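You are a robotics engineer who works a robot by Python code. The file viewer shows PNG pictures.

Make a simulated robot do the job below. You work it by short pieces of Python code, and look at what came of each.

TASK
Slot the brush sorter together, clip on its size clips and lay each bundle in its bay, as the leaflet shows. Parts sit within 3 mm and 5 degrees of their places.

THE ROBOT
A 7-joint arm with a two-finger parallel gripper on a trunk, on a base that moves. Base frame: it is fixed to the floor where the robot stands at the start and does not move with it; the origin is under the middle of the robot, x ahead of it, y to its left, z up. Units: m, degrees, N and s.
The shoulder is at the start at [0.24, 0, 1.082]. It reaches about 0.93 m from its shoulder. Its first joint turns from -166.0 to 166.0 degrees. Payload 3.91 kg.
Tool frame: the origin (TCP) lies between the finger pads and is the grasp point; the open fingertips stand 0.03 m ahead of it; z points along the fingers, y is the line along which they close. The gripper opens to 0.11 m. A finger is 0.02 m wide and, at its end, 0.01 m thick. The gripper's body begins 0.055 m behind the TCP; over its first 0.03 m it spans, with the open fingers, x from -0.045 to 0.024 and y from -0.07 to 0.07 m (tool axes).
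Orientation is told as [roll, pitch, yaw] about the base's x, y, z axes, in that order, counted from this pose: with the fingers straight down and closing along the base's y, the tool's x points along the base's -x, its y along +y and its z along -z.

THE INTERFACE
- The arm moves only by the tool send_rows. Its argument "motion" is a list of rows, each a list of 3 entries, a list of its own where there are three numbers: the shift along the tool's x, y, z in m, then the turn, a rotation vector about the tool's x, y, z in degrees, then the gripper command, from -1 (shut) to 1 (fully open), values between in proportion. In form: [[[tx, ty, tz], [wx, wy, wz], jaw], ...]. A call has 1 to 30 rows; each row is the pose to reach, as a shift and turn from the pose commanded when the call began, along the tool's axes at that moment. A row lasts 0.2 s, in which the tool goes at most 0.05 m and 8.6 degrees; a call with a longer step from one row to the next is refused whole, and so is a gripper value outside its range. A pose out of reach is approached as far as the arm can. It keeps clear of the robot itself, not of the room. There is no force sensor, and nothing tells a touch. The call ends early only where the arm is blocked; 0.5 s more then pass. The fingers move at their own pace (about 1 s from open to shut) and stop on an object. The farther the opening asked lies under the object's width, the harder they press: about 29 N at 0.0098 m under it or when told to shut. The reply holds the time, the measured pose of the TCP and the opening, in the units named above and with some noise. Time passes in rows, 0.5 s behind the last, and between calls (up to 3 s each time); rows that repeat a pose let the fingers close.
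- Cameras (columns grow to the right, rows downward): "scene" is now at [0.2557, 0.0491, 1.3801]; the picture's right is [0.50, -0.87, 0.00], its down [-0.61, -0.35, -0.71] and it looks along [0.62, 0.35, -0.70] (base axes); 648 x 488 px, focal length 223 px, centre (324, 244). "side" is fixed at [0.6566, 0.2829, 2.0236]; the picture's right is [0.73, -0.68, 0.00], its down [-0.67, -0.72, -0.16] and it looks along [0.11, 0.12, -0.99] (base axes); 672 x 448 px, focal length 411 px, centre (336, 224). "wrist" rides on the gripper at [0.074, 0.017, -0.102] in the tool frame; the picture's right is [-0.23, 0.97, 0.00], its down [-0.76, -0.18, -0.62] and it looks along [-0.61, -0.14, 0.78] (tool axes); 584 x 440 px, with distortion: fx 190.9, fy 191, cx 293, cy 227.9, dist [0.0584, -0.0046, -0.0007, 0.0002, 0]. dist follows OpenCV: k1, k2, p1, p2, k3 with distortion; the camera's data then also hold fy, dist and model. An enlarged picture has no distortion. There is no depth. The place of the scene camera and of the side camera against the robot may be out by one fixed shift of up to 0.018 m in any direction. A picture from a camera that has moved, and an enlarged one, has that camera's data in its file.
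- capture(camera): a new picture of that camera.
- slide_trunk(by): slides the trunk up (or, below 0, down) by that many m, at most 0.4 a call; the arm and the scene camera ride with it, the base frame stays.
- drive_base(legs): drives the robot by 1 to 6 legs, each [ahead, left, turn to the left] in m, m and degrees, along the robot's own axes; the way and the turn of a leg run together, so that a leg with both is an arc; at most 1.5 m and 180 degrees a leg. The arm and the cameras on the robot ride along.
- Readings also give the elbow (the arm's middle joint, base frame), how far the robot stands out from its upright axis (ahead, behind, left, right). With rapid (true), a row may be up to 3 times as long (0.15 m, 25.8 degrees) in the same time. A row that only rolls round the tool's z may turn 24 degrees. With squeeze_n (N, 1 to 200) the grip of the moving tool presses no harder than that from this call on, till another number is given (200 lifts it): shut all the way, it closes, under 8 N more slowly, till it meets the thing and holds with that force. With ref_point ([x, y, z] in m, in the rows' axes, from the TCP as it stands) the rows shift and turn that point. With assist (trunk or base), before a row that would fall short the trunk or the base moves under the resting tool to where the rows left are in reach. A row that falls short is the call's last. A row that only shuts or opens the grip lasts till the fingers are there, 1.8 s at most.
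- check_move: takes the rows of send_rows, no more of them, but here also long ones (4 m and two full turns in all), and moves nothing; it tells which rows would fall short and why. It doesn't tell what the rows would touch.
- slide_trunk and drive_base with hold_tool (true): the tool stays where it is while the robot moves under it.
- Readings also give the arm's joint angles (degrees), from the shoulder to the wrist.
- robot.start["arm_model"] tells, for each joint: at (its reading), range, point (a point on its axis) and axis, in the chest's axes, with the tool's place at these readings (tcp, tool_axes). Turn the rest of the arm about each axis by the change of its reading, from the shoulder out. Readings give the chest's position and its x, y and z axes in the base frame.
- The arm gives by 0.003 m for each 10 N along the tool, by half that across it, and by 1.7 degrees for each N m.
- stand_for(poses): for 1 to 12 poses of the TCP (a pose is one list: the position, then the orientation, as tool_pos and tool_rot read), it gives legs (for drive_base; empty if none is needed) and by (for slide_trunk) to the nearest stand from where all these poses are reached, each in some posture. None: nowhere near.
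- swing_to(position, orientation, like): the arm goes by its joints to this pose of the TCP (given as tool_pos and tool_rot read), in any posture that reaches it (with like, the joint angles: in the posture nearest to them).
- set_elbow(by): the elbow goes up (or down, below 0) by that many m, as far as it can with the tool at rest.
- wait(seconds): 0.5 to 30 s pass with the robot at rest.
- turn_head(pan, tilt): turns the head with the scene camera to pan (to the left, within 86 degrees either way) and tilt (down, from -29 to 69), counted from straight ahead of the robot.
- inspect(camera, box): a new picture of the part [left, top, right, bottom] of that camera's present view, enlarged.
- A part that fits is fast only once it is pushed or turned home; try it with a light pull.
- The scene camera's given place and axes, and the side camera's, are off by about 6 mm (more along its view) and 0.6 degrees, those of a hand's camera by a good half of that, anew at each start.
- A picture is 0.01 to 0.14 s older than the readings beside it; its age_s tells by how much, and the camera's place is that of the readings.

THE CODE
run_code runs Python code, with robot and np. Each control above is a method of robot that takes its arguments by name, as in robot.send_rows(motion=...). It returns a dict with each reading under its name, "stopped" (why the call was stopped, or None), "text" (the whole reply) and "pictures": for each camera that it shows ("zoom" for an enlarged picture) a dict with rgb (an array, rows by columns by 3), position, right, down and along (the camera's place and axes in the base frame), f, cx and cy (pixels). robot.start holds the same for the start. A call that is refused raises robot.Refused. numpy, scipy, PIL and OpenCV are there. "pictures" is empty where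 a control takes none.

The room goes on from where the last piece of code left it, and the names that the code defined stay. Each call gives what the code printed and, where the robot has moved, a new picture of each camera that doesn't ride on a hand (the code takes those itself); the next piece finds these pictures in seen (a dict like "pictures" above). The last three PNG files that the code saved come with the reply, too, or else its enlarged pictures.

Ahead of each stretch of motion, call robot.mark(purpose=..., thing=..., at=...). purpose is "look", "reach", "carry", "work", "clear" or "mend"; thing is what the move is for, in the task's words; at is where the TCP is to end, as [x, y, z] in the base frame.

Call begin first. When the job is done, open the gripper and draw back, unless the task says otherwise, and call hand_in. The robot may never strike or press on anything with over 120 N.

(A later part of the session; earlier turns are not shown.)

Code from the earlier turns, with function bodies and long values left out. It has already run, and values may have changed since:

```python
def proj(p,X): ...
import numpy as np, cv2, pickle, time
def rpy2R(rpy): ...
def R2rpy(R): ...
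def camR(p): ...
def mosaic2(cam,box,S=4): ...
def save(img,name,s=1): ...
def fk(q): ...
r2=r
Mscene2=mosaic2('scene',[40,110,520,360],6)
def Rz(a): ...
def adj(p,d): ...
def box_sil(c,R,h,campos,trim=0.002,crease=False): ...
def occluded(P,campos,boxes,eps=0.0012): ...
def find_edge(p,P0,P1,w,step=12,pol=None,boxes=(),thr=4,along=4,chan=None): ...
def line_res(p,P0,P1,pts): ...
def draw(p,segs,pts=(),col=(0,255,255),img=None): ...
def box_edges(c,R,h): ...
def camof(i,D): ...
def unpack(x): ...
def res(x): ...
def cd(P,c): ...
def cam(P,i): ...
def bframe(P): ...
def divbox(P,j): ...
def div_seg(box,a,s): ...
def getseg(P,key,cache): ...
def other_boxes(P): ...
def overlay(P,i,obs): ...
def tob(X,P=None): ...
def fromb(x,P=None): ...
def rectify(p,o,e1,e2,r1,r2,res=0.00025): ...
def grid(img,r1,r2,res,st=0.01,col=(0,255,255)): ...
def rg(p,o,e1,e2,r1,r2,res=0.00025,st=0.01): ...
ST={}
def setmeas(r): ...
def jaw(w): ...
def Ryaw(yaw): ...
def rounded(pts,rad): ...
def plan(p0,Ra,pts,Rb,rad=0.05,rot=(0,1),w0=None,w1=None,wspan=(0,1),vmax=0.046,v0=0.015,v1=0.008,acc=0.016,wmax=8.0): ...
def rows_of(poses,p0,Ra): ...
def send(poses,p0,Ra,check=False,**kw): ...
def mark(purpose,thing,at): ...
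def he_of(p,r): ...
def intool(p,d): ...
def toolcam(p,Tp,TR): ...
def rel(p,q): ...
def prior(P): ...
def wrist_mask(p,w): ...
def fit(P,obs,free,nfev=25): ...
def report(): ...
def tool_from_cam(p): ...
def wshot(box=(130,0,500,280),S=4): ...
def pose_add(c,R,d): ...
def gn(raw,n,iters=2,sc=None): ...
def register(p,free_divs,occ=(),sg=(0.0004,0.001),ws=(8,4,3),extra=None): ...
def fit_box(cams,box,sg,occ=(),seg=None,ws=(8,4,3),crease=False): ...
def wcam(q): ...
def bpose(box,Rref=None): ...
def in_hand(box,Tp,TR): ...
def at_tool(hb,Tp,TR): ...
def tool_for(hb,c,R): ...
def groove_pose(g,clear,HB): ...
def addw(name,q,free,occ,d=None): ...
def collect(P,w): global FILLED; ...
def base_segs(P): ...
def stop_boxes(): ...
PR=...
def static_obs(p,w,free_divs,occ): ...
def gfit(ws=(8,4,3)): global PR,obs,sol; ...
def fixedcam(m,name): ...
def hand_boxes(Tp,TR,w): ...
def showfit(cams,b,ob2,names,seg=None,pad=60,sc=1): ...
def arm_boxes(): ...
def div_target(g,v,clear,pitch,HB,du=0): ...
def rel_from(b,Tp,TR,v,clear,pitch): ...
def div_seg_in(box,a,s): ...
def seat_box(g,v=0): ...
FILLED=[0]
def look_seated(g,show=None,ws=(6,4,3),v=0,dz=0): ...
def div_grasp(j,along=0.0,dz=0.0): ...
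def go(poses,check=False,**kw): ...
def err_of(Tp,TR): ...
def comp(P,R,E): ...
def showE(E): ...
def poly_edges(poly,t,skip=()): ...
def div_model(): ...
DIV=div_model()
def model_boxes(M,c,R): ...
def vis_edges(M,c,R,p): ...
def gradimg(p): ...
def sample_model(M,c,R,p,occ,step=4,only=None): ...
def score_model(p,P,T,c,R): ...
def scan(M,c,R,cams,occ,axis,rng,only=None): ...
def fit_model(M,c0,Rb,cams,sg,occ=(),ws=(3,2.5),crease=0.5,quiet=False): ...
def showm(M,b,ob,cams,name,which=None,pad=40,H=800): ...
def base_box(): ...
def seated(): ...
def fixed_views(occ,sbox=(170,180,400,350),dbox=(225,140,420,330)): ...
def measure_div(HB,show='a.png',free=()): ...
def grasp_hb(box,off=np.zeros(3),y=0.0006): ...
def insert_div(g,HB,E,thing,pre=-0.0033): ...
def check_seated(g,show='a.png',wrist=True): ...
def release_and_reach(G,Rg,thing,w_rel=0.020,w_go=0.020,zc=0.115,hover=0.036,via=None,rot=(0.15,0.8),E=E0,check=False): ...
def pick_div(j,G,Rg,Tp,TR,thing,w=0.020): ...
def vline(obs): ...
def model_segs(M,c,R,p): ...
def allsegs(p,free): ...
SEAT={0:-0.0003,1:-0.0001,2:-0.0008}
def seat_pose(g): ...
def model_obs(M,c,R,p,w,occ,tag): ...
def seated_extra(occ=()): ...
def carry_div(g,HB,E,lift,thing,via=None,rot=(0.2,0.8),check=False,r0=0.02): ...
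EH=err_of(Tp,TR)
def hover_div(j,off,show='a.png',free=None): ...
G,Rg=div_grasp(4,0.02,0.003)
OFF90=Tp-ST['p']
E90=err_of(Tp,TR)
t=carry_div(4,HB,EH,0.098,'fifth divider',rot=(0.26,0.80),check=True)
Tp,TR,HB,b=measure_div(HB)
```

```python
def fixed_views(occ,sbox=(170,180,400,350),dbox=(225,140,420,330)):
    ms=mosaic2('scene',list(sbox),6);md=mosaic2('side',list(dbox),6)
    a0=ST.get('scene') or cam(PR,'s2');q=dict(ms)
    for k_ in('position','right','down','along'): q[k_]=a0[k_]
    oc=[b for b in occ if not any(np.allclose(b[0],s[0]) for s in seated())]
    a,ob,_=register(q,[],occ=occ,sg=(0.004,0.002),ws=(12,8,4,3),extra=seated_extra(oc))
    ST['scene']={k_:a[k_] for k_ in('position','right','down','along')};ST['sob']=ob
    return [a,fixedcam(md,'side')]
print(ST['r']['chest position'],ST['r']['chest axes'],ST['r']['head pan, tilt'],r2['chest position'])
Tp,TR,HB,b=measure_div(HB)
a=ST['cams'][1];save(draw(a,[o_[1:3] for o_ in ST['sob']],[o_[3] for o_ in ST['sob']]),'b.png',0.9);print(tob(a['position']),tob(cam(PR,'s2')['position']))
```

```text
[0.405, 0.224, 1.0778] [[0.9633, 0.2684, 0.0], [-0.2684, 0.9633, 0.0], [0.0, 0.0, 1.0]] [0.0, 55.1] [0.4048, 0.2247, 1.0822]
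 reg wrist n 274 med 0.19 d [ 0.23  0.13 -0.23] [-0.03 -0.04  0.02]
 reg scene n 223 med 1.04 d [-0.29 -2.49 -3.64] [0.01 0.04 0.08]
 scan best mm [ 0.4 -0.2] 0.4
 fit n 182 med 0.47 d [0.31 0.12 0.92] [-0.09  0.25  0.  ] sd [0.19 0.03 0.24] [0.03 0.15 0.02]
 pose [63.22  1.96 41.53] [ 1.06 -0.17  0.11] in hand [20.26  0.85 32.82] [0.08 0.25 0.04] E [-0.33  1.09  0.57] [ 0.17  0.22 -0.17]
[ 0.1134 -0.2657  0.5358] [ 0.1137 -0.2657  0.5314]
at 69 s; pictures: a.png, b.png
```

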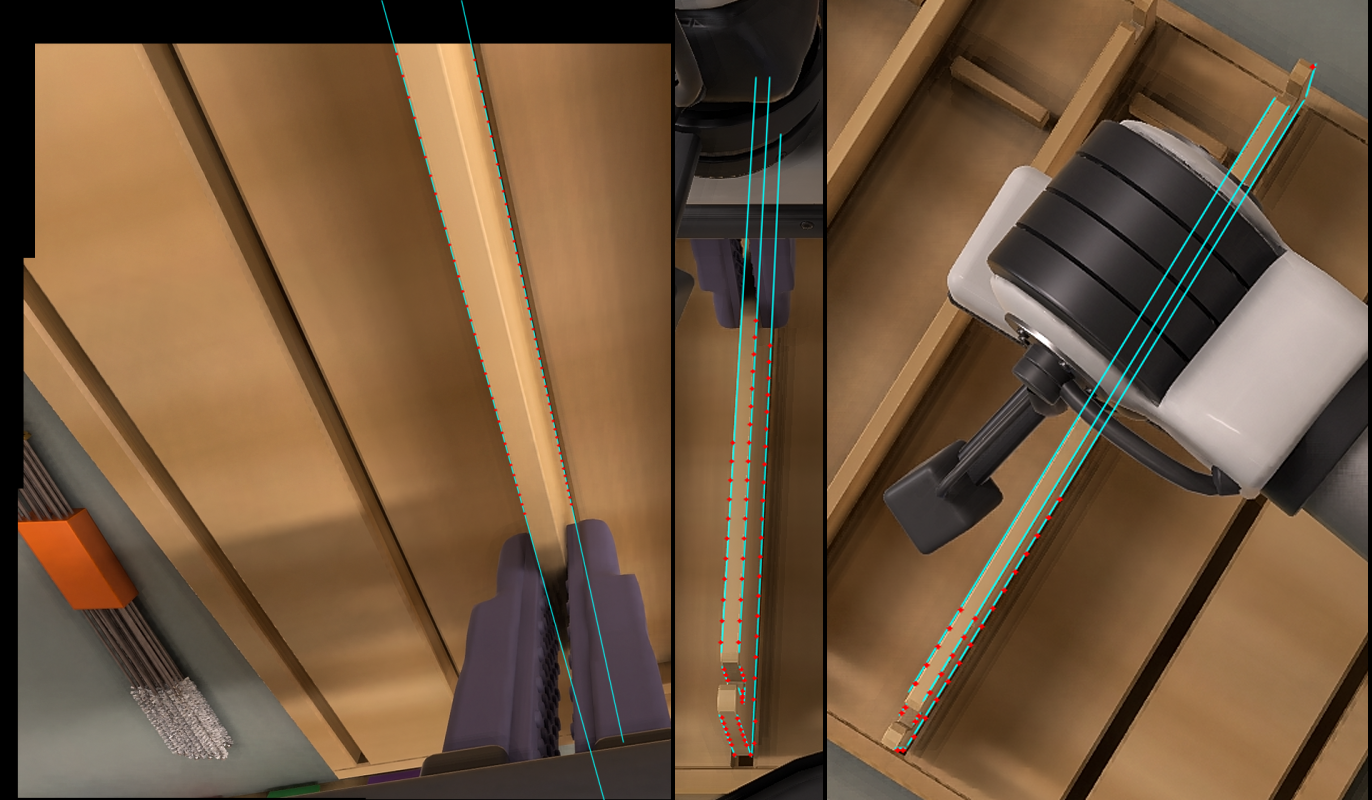

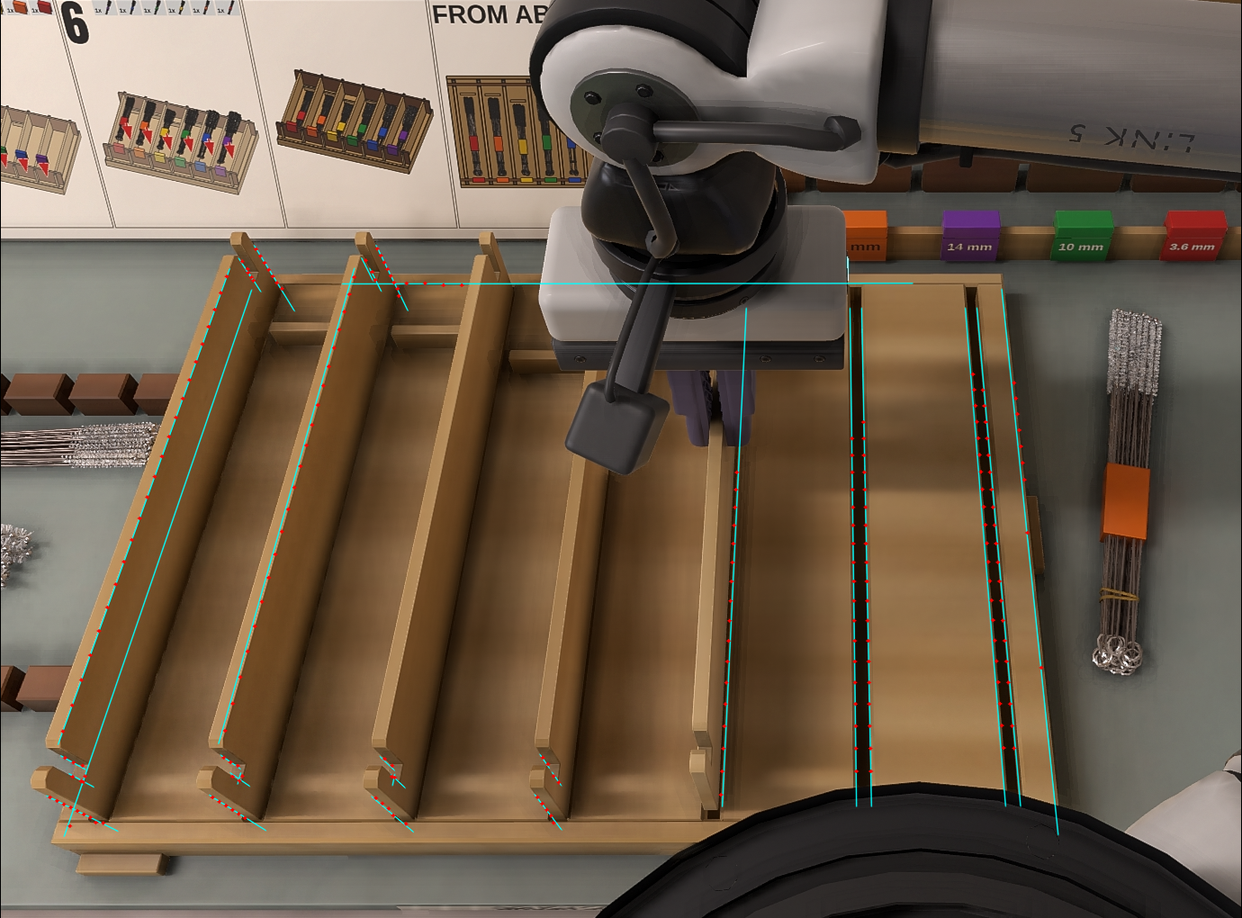

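```python
def static_score(p,occ):
    S=[]
    for g in FILLED:
        c,R=seat_pose(g);P,T=sample_model(DIV,c,R,p,[base_box()]+[seat_box(k_) for k_ in FILLED if k_!=g]+list(occ),step=5);S.append((P@R.T+c,T@R.T))
    for key,(A,B,pol) in base_segs(PR).items():
        if key[0] in('bu','bv') or (key[0]=='gi' and key[1] not in FILLED):
            P=A+np.outer(np.linspace(0,1,25),B-A);ok=~occluded(P,p['position'],seated()+list(occ));S.append((P[ok],np.tile((B-A)/np.linalg.norm(B-A),(ok.sum(),1))))
    return np.vstack([s[0] for s in S]),np.vstack([s[1] for s in S])
def fixed_views(occ,sbox=(170,180,400,350),dbox=(225,140,420,330)):
    ms=mosaic2('scene',list(sbox),6);md=mosaic2('side',list(dbox),6)
    a0=ST.get('scene0') or cam(PR,'s2');q=dict(ms)
    for k_ in('position','right','down','along'): q[k_]=a0[k_]
    zrep=ms['position'][2]-ST.get('scene_zrep',Mscene2['position'][2])
    oc=[b for b in occ if not any(np.allclose(b[0],s[0]) for s in seated())]
    q['position']=a0['position']+[0,0,zrep];P,T=static_score(q,oc);rng=np.arange(-0.006,0.0061,0.0004)
    sc=[score_model(q,P,T,np.array([0,0,-d]),np.eye(3)) for d in rng];dz=rng[np.argmax(sc)]
    q['position']=q['position']+[0,0,dz];print(' scene dz',round(zrep*1e3,1),round((zrep+dz)*1e3,1),end='')
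    a,ob,_=register(q,[],occ=occ,sg=(0.001,0.001),ws=(3,2.5),extra=seated_extra(oc));ST['sob']=ob
    return [a,fixedcam(md,'side')]
HB=(np.array([0.0205,0.0007,0.0338]),HB[1],HB[2])
Tp,TR,HB,b=measure_div(HB)
```

```text
reg wrist n 273 med 0.19 d [ 0.23  0.13 -0.23] [-0.03 -0.04  0.02]
 scene dz -4.3 -4.7 reg scene n 272 med 0.19 d [-0.2  -0.25 -0.15] [0.01 0.03 0.03]
 scan best mm [ 0.4 -0.2] -0.0
 fit n 181 med 0.17 d [ 0.12 -0.1  -0.97] [ 0.08 -0.29  0.06] sd [0.17 0.03 0.2 ] [0.02 0.14 0.02]
 pose [63.45  1.88 39.58] [ 1.35 -0.01  0.14] in hand [20.39  0.62 34.77] [-0.16 -0.29 -0.04] E [-0.33  1.09  0.58] [ 0.17  0.22 -0.17]
at 69 s; pictures: a.png
```

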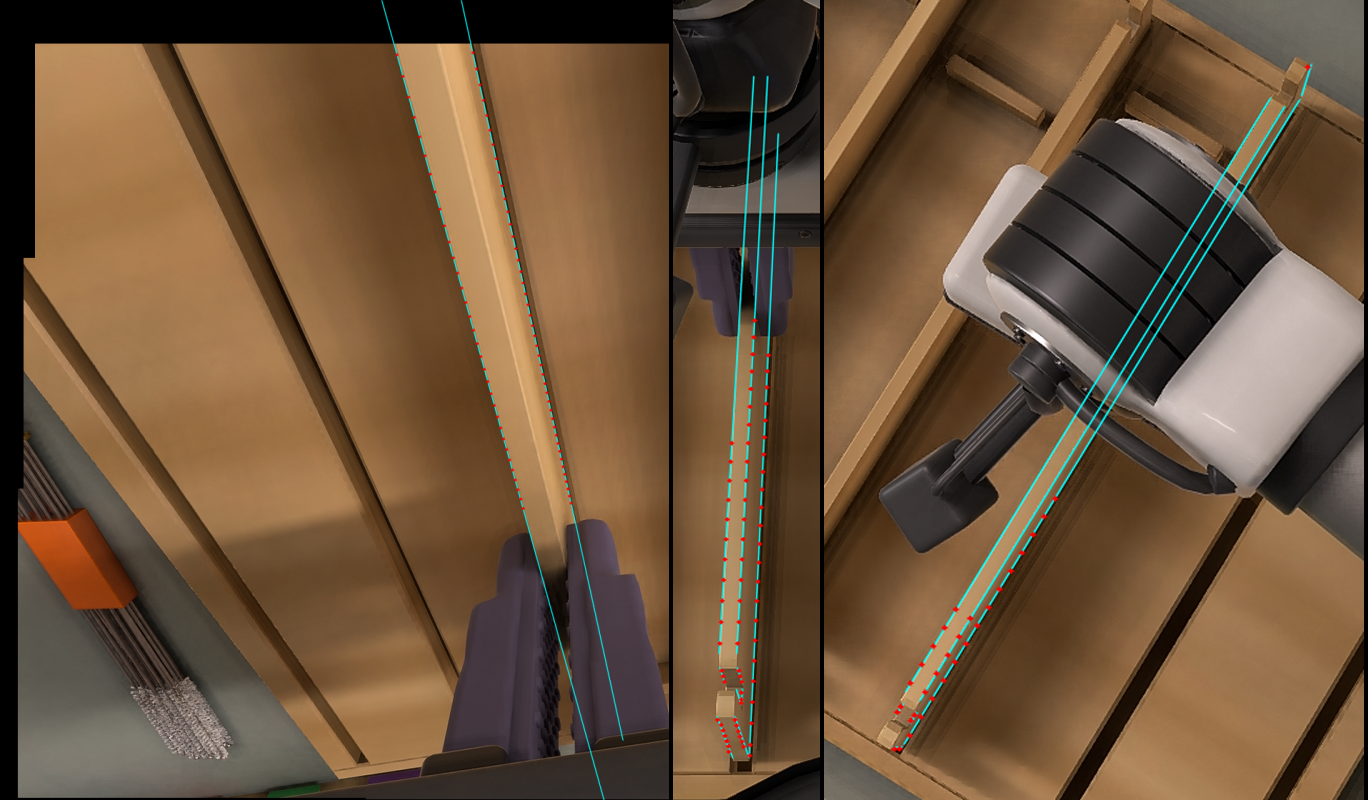

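```python
EH=err_of(Tp,TR);HB=(np.array([HB[0][0],HB[0][1],0.034]),HB[1],HB[2])
r=insert_div(4,HB,EH,'fifth divider',pre=-0.0028)
b=check_seated(4,show='b.png');SEAT[4]=tob(b[0])[1]
assert abs(tob(b[0])[2]-0.018)<0.0015
G,Rg=div_grasp(5,0.03,0.003)
t=release_and_reach(G,Rg,'sixth divider',hover=0.036,rot=(0.15,0.85),w_go=0.016,E=(E90[0],np.eye(3)),check=True);assert 'every row' in t
r=release_and_reach(G,Rg,'sixth divider',hover=0.036,rot=(0.15,0.85),w_go=0.016,E=(E90[0],np.eye(3)))
Tp,TR=hover_div(5,OFF90,free=[5,6])
```

```text
t 71.8 tcp [0.0648 0.0196 0.0527] rot [0.0, 0.1, 15.7] w 0.0047 err mm [-0.1  0.8  3.5] deg [ 0.1   0.22 -0.08] q [58.7, 94.7, -86.9, 140.5, -84.7, 88.4, -98.3] elb [ 0.42 -0.06  0.26] trunk 0.09
 reg wrist n 219 med 0.15 d [ 0.37  0.56 -0.85] [-0.07 -0.06  0.05]
 tcp [0.0645 0.0197 0.0538] E [-0.32  0.87  4.57] [ 0.2   0.19 -0.18]
 scene dz -4.0 -4.4 reg scene n 266 med 0.21 d [-0.12 -0.12 -0.49] [0.01 0.03 0.03]
 z scan mm [-0.2 -2. ]
 fit n 98 med 0.08 d [-0.17 -0.12  0.9 ] [0.03 0.09 0.02] sd [0.16 0.09 0.27] [0.14 0.15 0.03]
 seat error [ 0.12 -0.17  0.8 ] [-0.09  0.03  0.02]
every row is in reach
t 72.7 tcp [0.0647 0.0186 0.0487] rot [0.0, 0.1, 15.7] w 0.0205 err mm [-0.2 -0.2 -0.5] deg [ 0.1   0.22 -0.08] q [58.8, 94.5, -87.6, 140.8, -85.3, 88.1, -98.1] elb [ 0.42 -0.07  0.26] trunk 0.09
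t 76.7 tcp [0.3858 0.3048 0.0774] rot [0.0, 0.1, -74.5] w 0.017 err mm [-0.2 -0.1  0.7] deg [ 0.    0.1  -0.05] q [56.7, 96.1, -91.5, 65.7, -83.8, 91.1, -80.9] elb [ 0.41 -0.05  0.27] trunk 0.09
 reg wrist n 257 med 0.12 d [-0.16  0.62 -0.74] [-0.04 -0.02 -0.03]
 tcp [0.3858 0.3021 0.0776] [ -0.0755   0.042  -74.4907] E [-0.27 -2.7   0.85] [-0.08  0.04 -0.04] n on divider 102
at 77 s; pictures: scene, side, b.png, a.png
```

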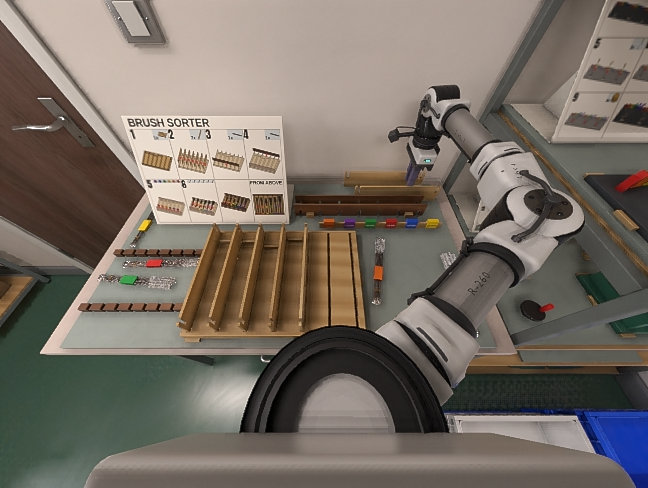

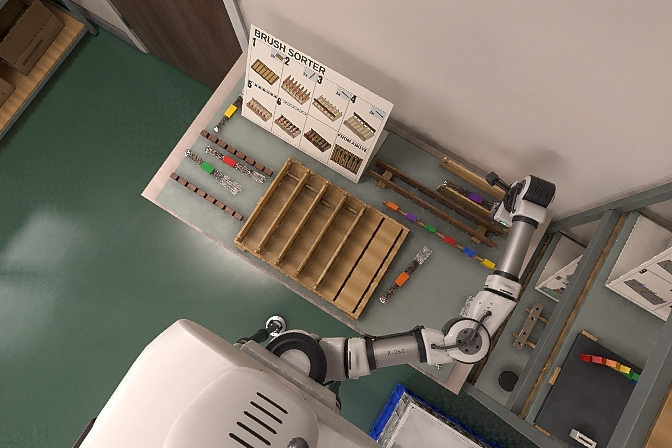

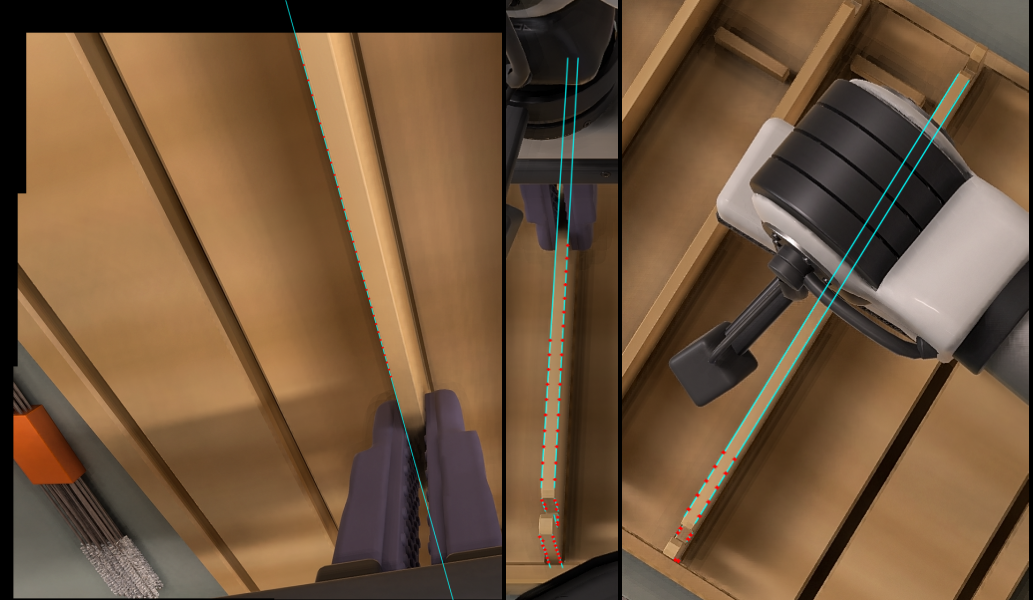

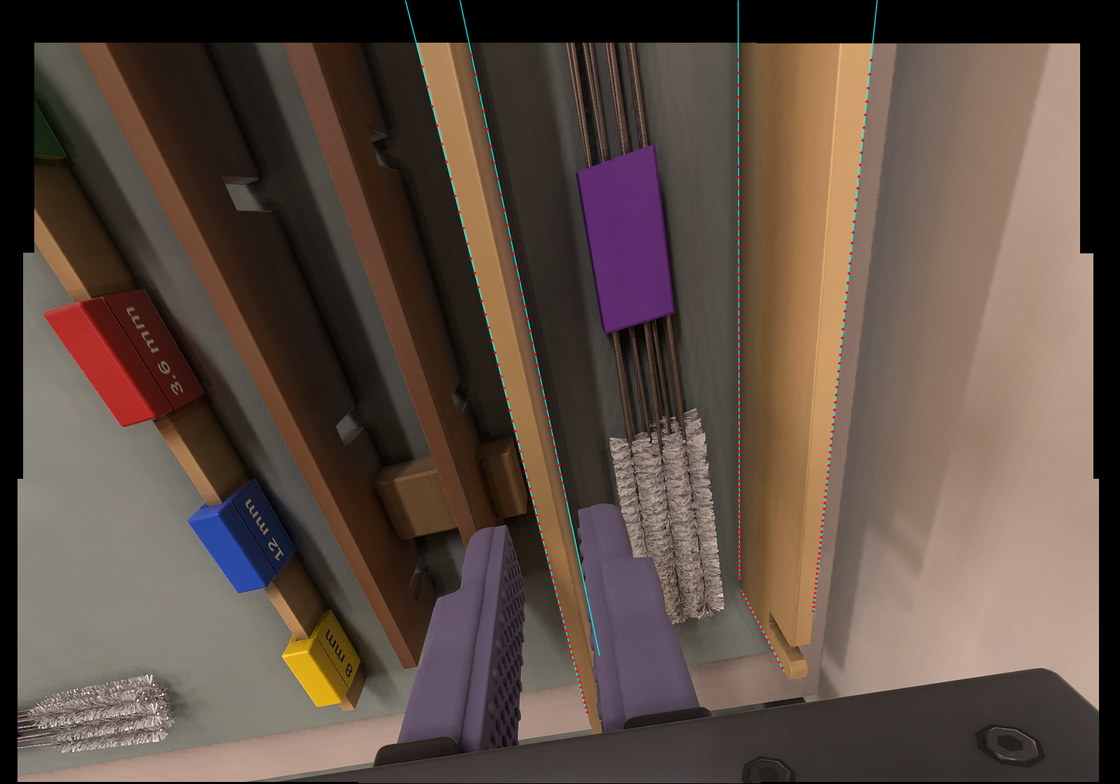

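```python
OFF90=Tp-ST['p'];E90=err_of(Tp,TR);WP5=ST['Wp']
HB=pick_div(5,G,Rg,Tp,TR,'sixth divider',w=0.017)
import io,contextlib
def quiet(f,*a,**k):
    s=io.StringIO()
    with contextlib.redirect_stdout(s): t=f(*a,**k)
    return t
t=quiet(carry_div,5,HB,EH,0.098,'sixth divider',rot=(0.22,0.82),check=True);print(t)
assert 'every row' in t
r=carry_div(5,HB,EH,0.098,'sixth divider',rot=(0.22,0.82))
Tp,TR,HB,b=measure_div(HB)
```

```text
t 78.3 tcp [0.3869 0.3058 0.0402] rot [0.1, 0.1, -74.5] w 0.0052 err mm [0.1 0.8 0.3] deg [ 0.1   0.1  -0.05] q [56.9, 93.4, -93.3, 66.2, -85.5, 88.3, -80.8] elb [ 0.41 -0.06  0.25] trunk 0.09
[0.0302 0.0006 0.0343]
every row is in reach
t 82.7 tcp [0.1281 0.0315 0.0743] rot [-0.3, -1.5, 15.4] w 0.0052 err mm [-0.5  0.1 -0.2] deg [ 0.37  0.07 -0.39] q [70.6, 94.8, -82.7, 140.2, -82.9, 90.7, -110.0] elb [ 0.45 -0.13  0.27] trunk 0.09
 reg wrist n 215 med 0.14 d [-0.52 -0.11 -0.86] [ 0.02 -0.04 -0.03]
 scene dz -4.1 -4.5 reg scene n 295 med 0.2 d [-0.24 -0.2  -0.14] [0.01 0.04 0.03]
 scan best mm [ 5.  -4.4] 5.0
 fit n 136 med 0.15 d [-0.09 -0.02 -0.26] [ 0.01 -0.01  0.02] sd [0.33 0.04 0.26] [0.03 0.16 0.02]
 pose [128.06   6.25  39.68] [ 1.58 -0.24 -0.15] in hand [25.34  0.62 34.55] [ 0.07 -0.01 -0.03] E [-0.09 -0.68  0.35] [ 0.34  0.05 -0.35]
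at 83 s; pictures: scene, side, a.png
```

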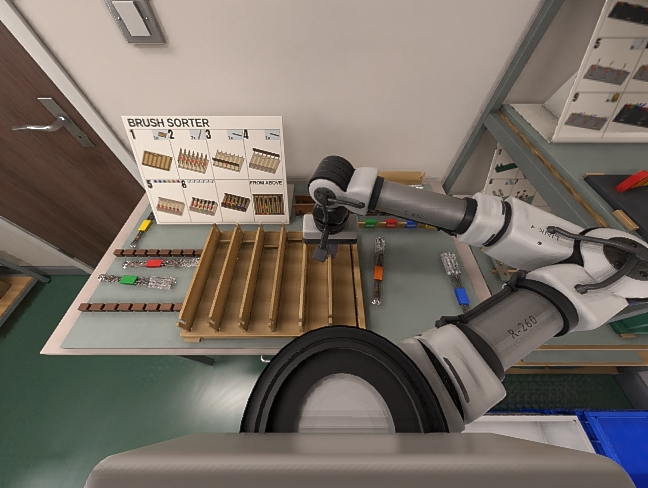

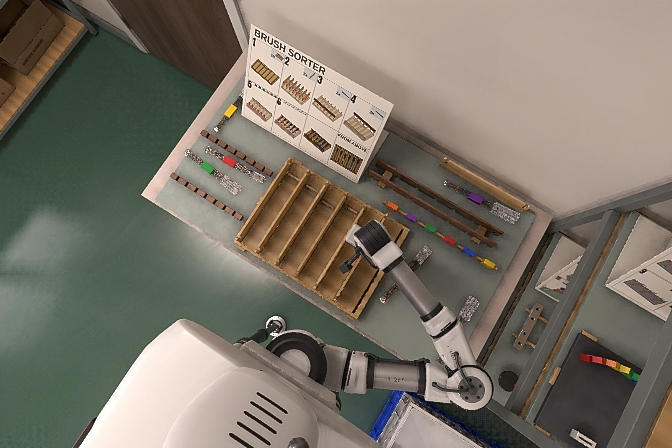

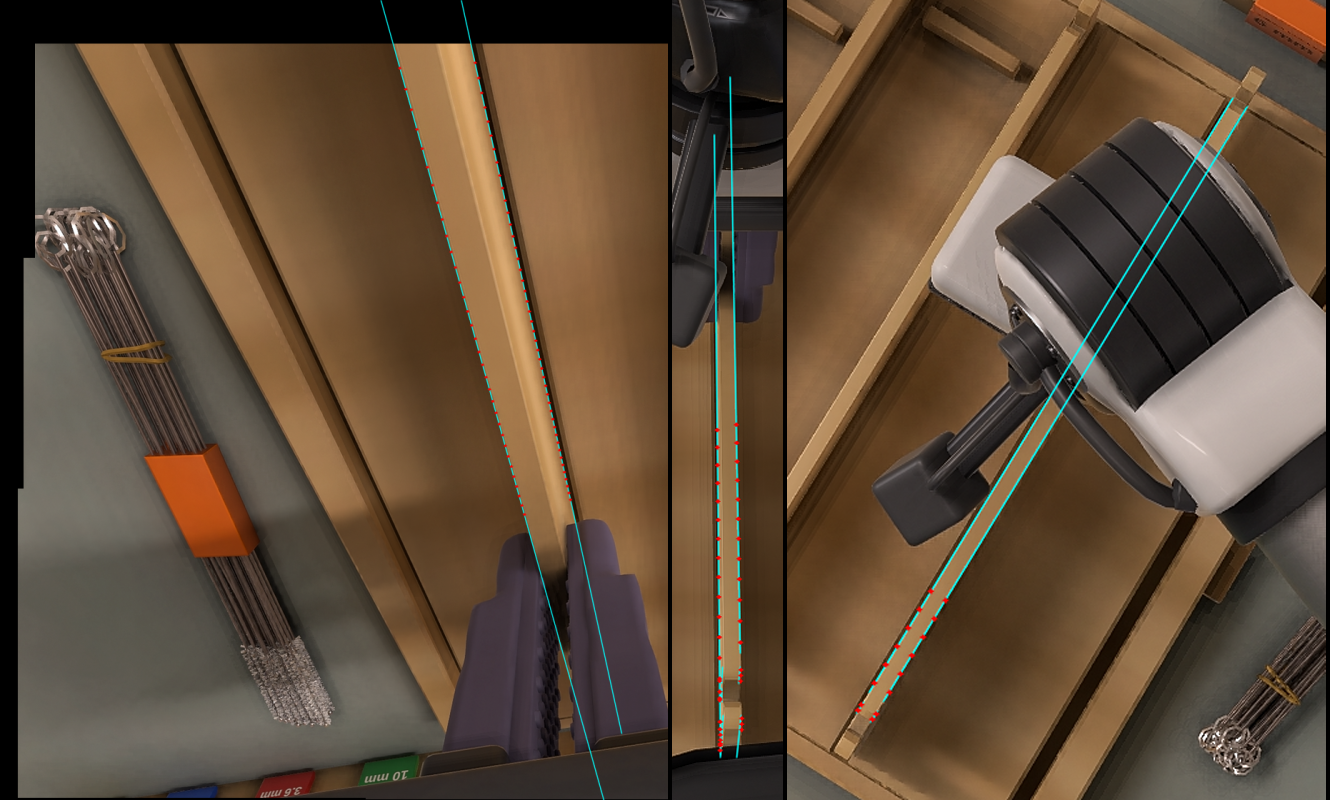

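```python
def cross_edges(poly,t):
    P=np.array(poly,float);n=len(P);N=[]
    for i in range(n):
        d=P[(i+1)%n]-P[i];N.append(np.array([d[1],0,-d[0]])/np.hypot(*d))
    return [(np.array([P[i,0],-t+.0008,P[i,1]]),np.array([P[i,0],t-.0008,P[i,1]]),N[i-1],N[i]) for i in range(n)]
L=0.1397;H=0.0317;a_,b_=0.1242,0.1312;c_=0.002;f_=0.0066
dpoly=[(-L,-H),(L,-H),(L,H-.003),(L-c_,H),(b_+c_,H),(b_,H-.003),(b_,f_),(a_,f_),(a_,H-.003),(a_-c_,H),(-a_+c_,H),(-a_,H-.003),(-a_,f_),(-b_,f_),(-b_,H-.003),(-b_-c_,H),(-L+c_,H),(-L,H-.003)]
DIV=div_model();DIV['E']+=cross_edges(dpoly,0.0029)
HB=(np.array([0.0302,0.0006,0.0343]),HB[1],HB[2])
hb=at_tool(HB,Tp,TR);cams=ST['cams'];occ=hand_boxes(Tp,TR,ST['w'])[:3]+seated()+[base_box()]
rng=np.arange(-0.005,0.00501,0.0002);sc=scan(DIV,hb[0],hb[1],cams[1:],occ,0,rng,only=lambda A,B:abs(A[1]-B[1])>1e-4);print(rng[sc.argmax(1)],bpose(hb));print(sc.round(0)[:,::2])
ims=[]
for p in cams[1:]:
    for s in(-1,1):
        uv=proj(p,hb[0]+hb[1]@[s*0.13,0,0.025]).astype(int);q=dict(p);K=6
        crop=p['rgb'][uv[1]-50:uv[1]+50,uv[0]-30:uv[0]+30];q['rgb']=cv2.resize(crop,None,fx=K,fy=K,interpolation=cv2.INTER_CUBIC);q['f']=p['f']*K;q['cx']=(p['cx']-uv[0]+30)*K;q['cy']=(p['cy']-uv[1]+50)*K
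        ims.append(draw(q,model_segs(DIV,hb[0],hb[1],q)))
save(np.hstack(ims),'a.png')
```

```text
[0.0002 0.0004] (array([128.06,   1.38,  39.81]), array([ 1.58, -0.24, -0.15]))
[[39. 37. 28. 23. 26. 39. 49. 45. 33. 28. 30. 38. 48. 50. 41. 32. 30. 28. 24. 21. 19. 22. 27. 31. 29. 22.]
 [19. 13. 19. 26. 32. 34. 30. 35. 40. 40. 40. 33. 42. 45. 42. 33. 28. 25. 25. 23. 18. 23. 26. 24. 19. 16.]]
at 83 s; pictures: a.png
```

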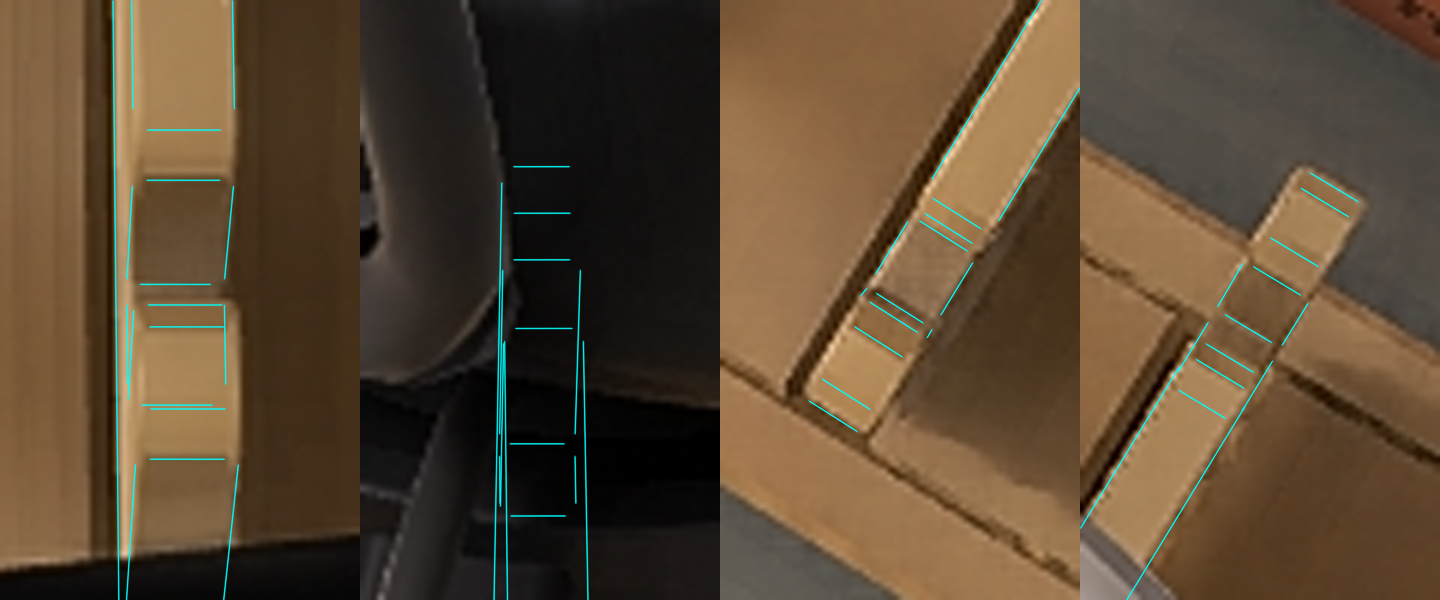

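```python
EH=err_of(Tp,TR);HB=(np.array([0.0299,HB[0][1],0.0343]),HB[1],HB[2])
r=insert_div(5,HB,EH,'sixth divider',pre=-0.0028)
b=check_seated(5,show='b.png');SEAT[5]=tob(b[0])[1]
print('from hand',bpose(at_tool(HB,ST['p'],ST['R'])))
assert abs(tob(at_tool(HB,ST['p'],ST['R'])[0])[2]-0.018)<0.002
G,Rg=div_grasp(6,0.005,0.003)
t=release_and_reach(G,Rg,'seventh divider',hover=0.036,rot=(0.15,0.75),w_go=0.016,E=(E90[0],np.eye(3)),check=True);assert 'every row' in t
r=release_and_reach(G,Rg,'seventh divider',hover=0.036,rot=(0.15,0.75),w_go=0.016,E=(E90[0],np.eye(3)))
Tp,TR=hover_div(6,OFF90,free=[6])
```

```text
t 85.1 tcp [0.1288 0.0303 0.0521] rot [-0.2, -0.1, 15.7] w 0.0052 err mm [0.4 0.2 2.4] deg [ 0.55 -0.06 -0.24] q [70.2, 93.4, -86.7, 139.8, -85.4, 89.7, -110.4] elb [ 0.45 -0.13  0.26] trunk 0.09
 reg wrist n 159 med 0.08 d [ 0.13  0.05 -0.1 ] [-0.02 -0.01  0.02]
 tcp [0.1287 0.0304 0.0522] E [0.25 0.21 2.52] [ 0.54 -0.09 -0.25]
 scene dz -3.8 -4.2 reg scene n 302 med 0.2 d [-0.3  -0.05 -0.35] [0.01 0.04 0.03]
 z scan mm [-0.5 12.1]
 fit n 101 med 0.18 d [-0.33 -0.09  1.41] [0.12 0.11 0.01] sd [0.13 0.1  0.36] [0.18 0.15 0.03]
 seat error [ 0.09 -0.33  1.61] [-0.11  0.12  0.01]
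from hand (array([128.4 ,   0.49,  17.76]), array([ 0.21, -0.12,  0.11]))
every row is in reach
t 85.9 tcp [0.1276 0.0305 0.0494] rot [-0.2, 0.4, 15.9] w 0.0201 err mm [-0.9  0.3 -0.3] deg [ 0.05 -0.07 -0.04] q [70.0, 93.3, -87.2, 139.6, -85.4, 89.7, -110.6] elb [ 0.45 -0.13  0.25] trunk 0.09
t 89.9 tcp [0.3321 0.3779 0.0765] rot [0.2, 0.1, -74.4] w 0.0164 err mm [ 0.7 -1.   0.6] deg [ 0.2   0.1  -0.07] q [39.7, 95.8, -93.6, 45.0, -83.3, 91.4, -84.9] elb [0.33 0.02 0.27] trunk 0.09
 reg wrist n 77 med 0.1 d [-0.53 -0.29  0.56] [-0.    0.01 -0.04]
 tcp [0.3321 0.3748 0.0761] [  0.1681   0.0739 -74.3686] E [ 0.64 -4.19  0.17] [ 0.17  0.07 -0.04] n on divider 77
at 90 s; pictures: scene, side, b.png, a.png
```

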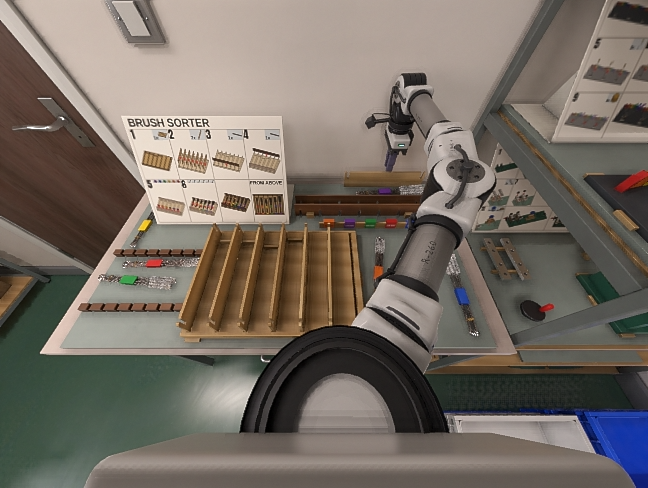

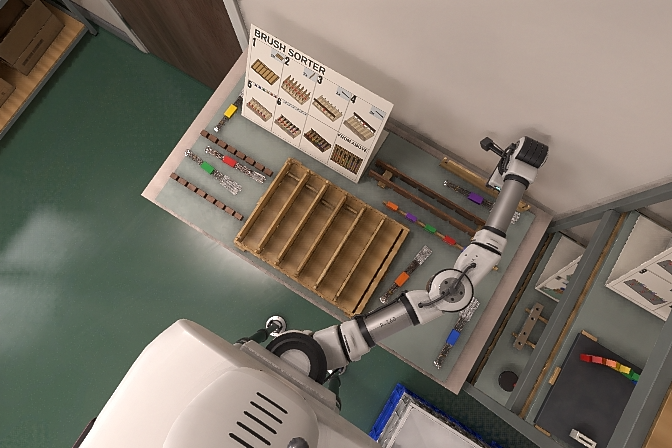

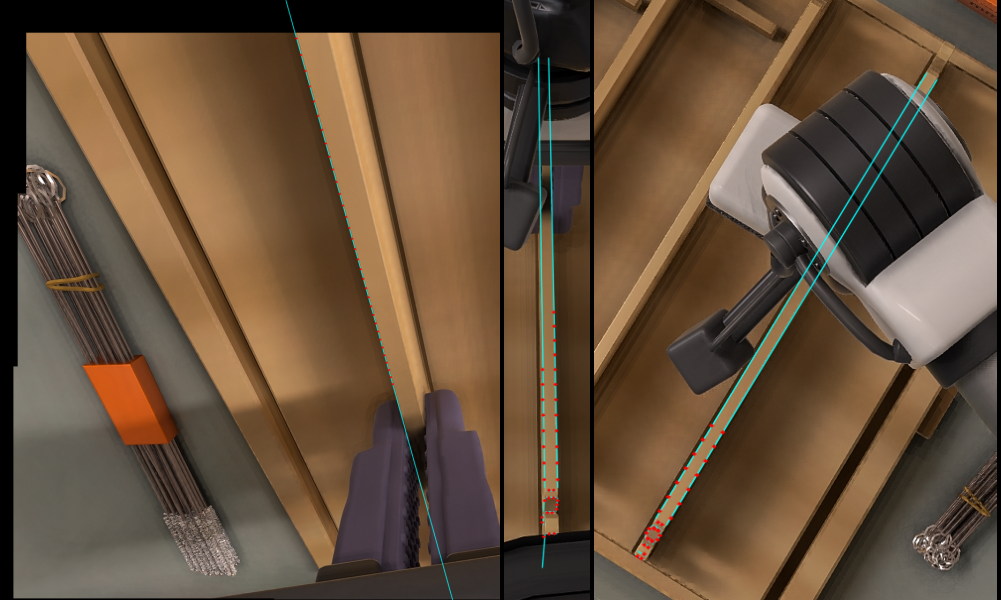

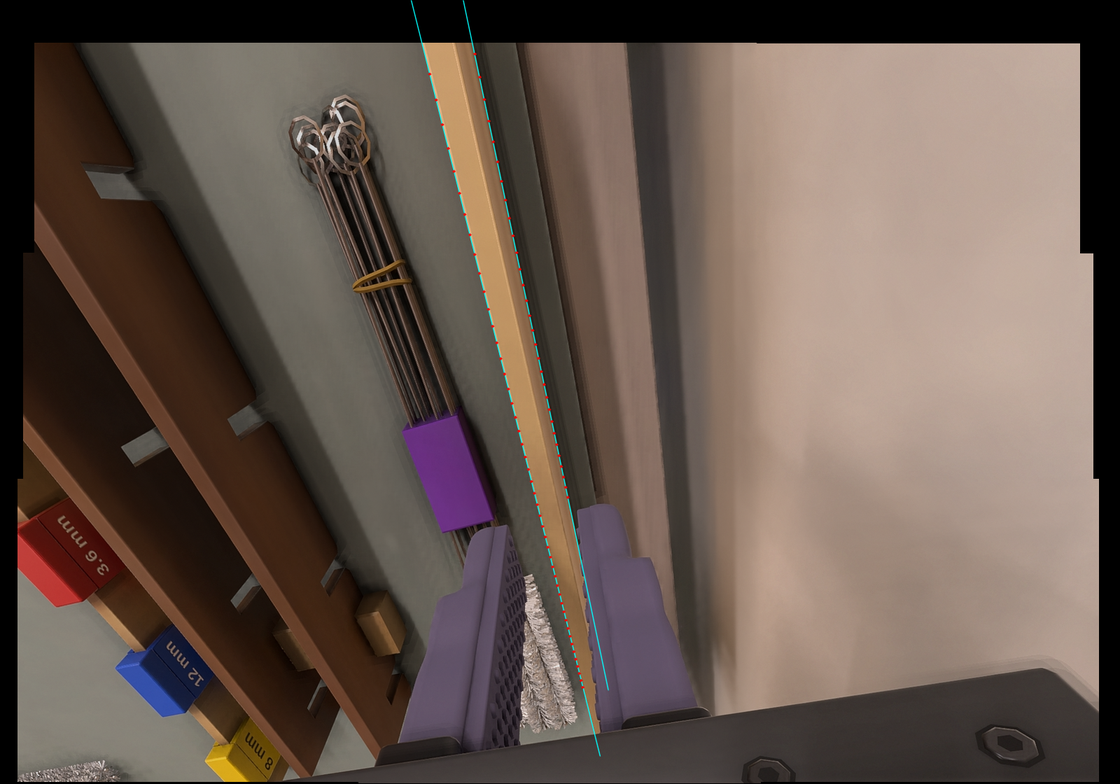

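```python
OFF90=Tp-ST['p'];WP6=ST['Wp']
HB=pick_div(6,G,Rg,Tp,TR,'seventh divider',w=0.0164)
t=carry_div(6,HB,EH,0.085,'seventh divider',rot=(0.2,0.82),check=True)
```

```text
t 91.6 tcp [0.3321 0.3793 0.0414] rot [0.2, 0.0, -74.3] w 0.0052 err mm [ 1.6 -1.2  0.9] deg [0.2  0.   0.03] q [39.4, 93.1, -94.8, 44.8, -84.5, 88.7, -84.9] elb [0.33 0.02 0.25] trunk 0.09
[0.0059 0.0006 0.0348]
[185. 381.  -9. 464. 381.  -9.]
[185. 381.  18. 464. 381.  18.]
[184. 377.  53. 463. 377.  53.]
[169. 328.  59. 448. 346.  59.]
[160. 276.  59. 433. 332.  59.]
[155. 230.  59. 418. 324.  60.]
[155. 189.  58. 402. 317.  60.]
[157. 150.  58. 385. 311.  60.]
[162. 113.  58. 365. 304.  60.]
[169.  78.  57. 343. 296.  61.]
[177.  45.  57. 320. 285.  61.]
[187.  14.  57. 295. 271.  61.]
[197. -18.  57. 268. 252.  61.]
[206. -50.  57. 239. 227.  61.]
[210. -89.  56. 208. 190.  62.]
[ 197. -124.   54.  195.  155.   59.]
[ 193. -136.   31.  191.  144.   36.]
[ 193. -136.   14.  191.  144.   19.]
[ 193. -136.    6.  191.  144.   11.]
every row is in reach
at 92 s; pictures: scene, side
```

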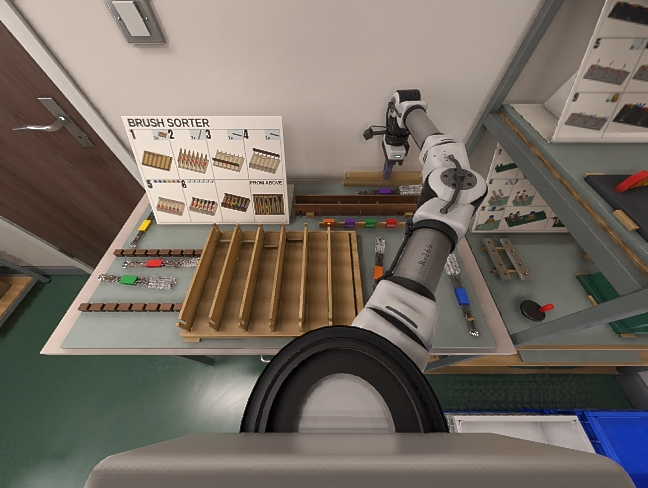

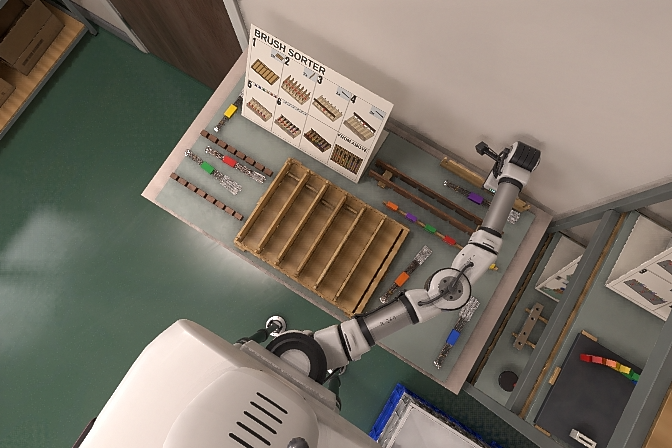

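```python
r=carry_div(6,HB,EH,0.085,'seventh divider',rot=(0.2,0.82))
HBprior=HB
Tp,TR,HB,b=measure_div(HB)
```

```text
t 95.8 tcp [0.1936 0.0075 0.0738] rot [-0.1, -1.1, 15.9] w 0.0052 err mm [ 1.2 -1.2 -0.9] deg [ 0.04  0.1  -0.08] q [84.6, 94.4, -82.2, 142.7, -82.2, 90.7, -121.7] elb [ 0.48 -0.21  0.27] trunk 0.09
 reg wrist n 63 med 0.21 d [ 1.24 -0.11 -0.3 ] [0.   0.02 0.04]
 scene dz -4.1 -4.5 reg scene n 307 med 0.24 d [-0.29 -0.17 -0.04] [0.01 0.04 0.03]
 scan best mm [1.4 1. ] 1.2
 fit n 191 med 0.21 d [-0.   -0.02  0.04] [ 0.01  0.02 -0.04] sd [0.09 0.03 0.26] [0.03 0.11 0.02]
 pose [191.75   3.45  39.08] [1.09 0.02 0.24] in hand [ 4.68  0.57 34.8 ] [0.06 0.02 0.04] E [-0.08 -1.25 -0.78] [ 0.05  0.12 -0.08]
at 96 s; pictures: scene, side, a.png
```

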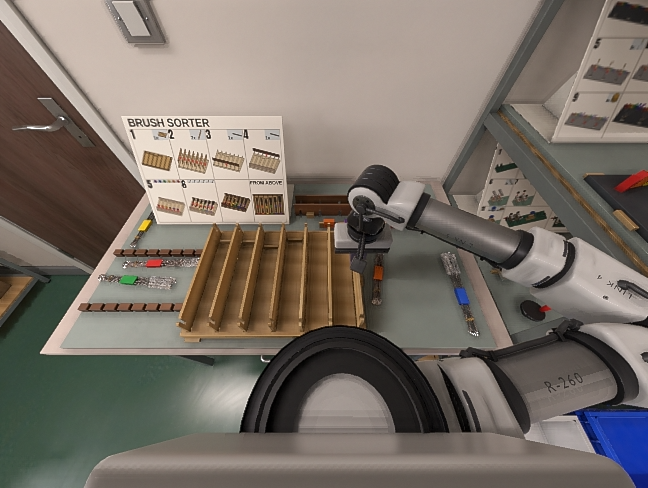

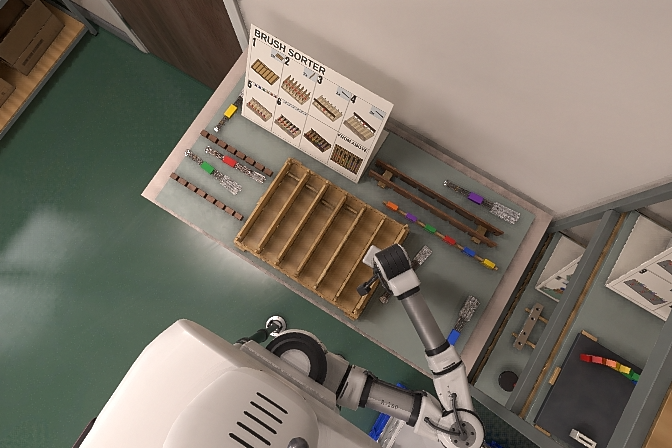

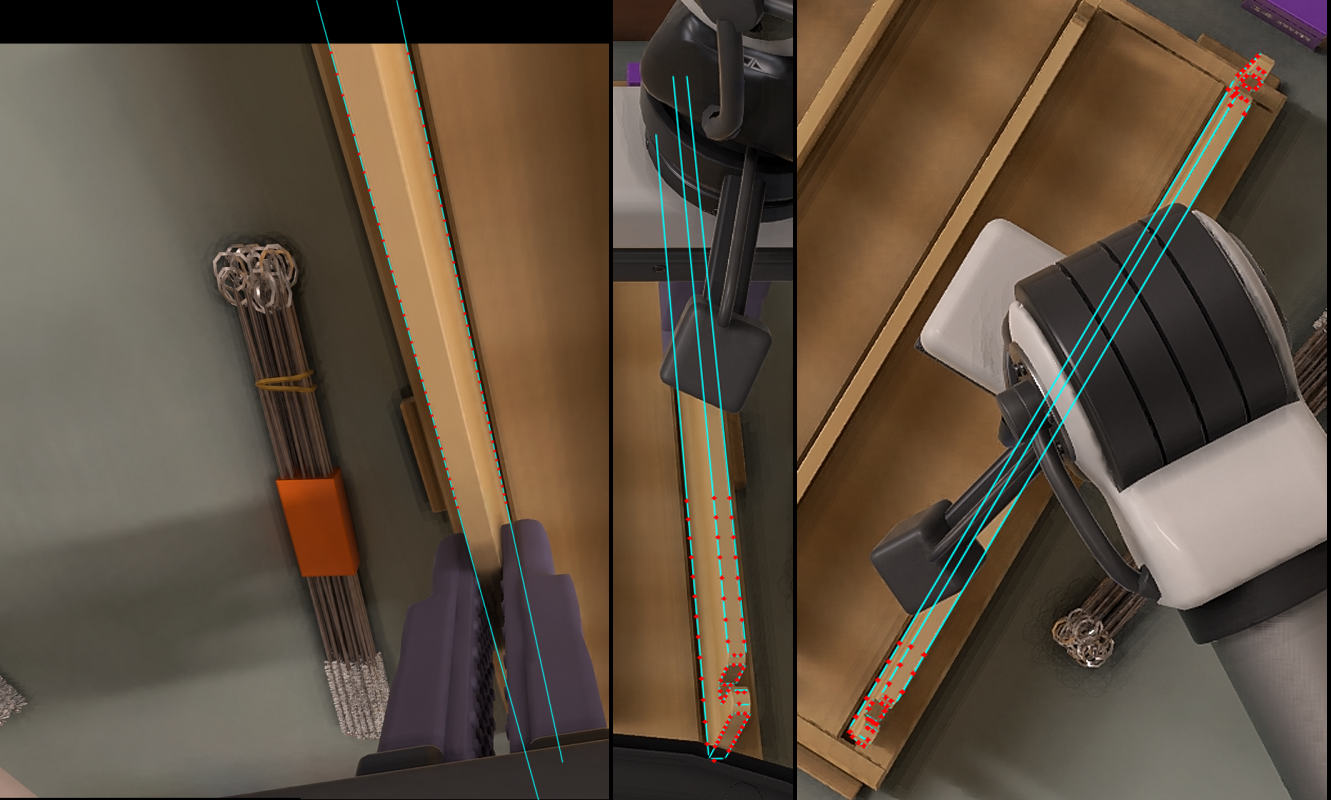

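```python
EH=err_of(Tp,TR)
r=insert_div(6,HB,EH,'seventh divider',pre=-0.0028)
print('from hand',bpose(at_tool(HB,ST['p'],ST['R'])))
b=check_seated(6,show='b.png',wrist=False);SEAT[6]=tob(b[0])[1]
o,R=bframe(PR)
# the rails, face on, from earlier pictures
ims=[rg(WP6,fromb([0,0.2775,0]),R[:,0],R[:,2],(0.25,0.45),(-0.035,0.035),0.00015,0.005),rg(WP5,fromb([0,0.2375,0]),R[:,0],R[:,2],(0.25,0.45),(-0.035,0.035),0.00015,0.005)]
save(np.vstack(ims),'a.png')
```

```text
t 98.3 tcp [0.1928 0.0059 0.0517] rot [-0.1, -0.1, 15.6] w 0.0052 err mm [0.5 0.5 0.3] deg [ 0.13  0.11 -0.14] q [84.5, 93.2, -86.2, 143.0, -85.1, 89.7, -121.5] elb [ 0.48 -0.21  0.26] trunk 0.09
from hand (array([192.31,   1.28,  16.9 ]), array([ 0.08, -0.01, -0.06]))
 scene dz -4.0 -4.4 reg scene n 303 med 0.26 d [-0.32 -0.08 -0.1 ] [0.02 0.04 0.04]
 z scan mm [-0.2  0.1]
 fit n 88 med 0.32 d [-0.26 -0.07  0.39] [0.   0.06 0.04] sd [0.09 0.08 0.42] [0.19 0.13 0.03]
 seat error [ 0.07 -0.26  0.59] [-0.06  0.    0.04]
at 98 s; pictures: scene, side, b.png, a.png
```

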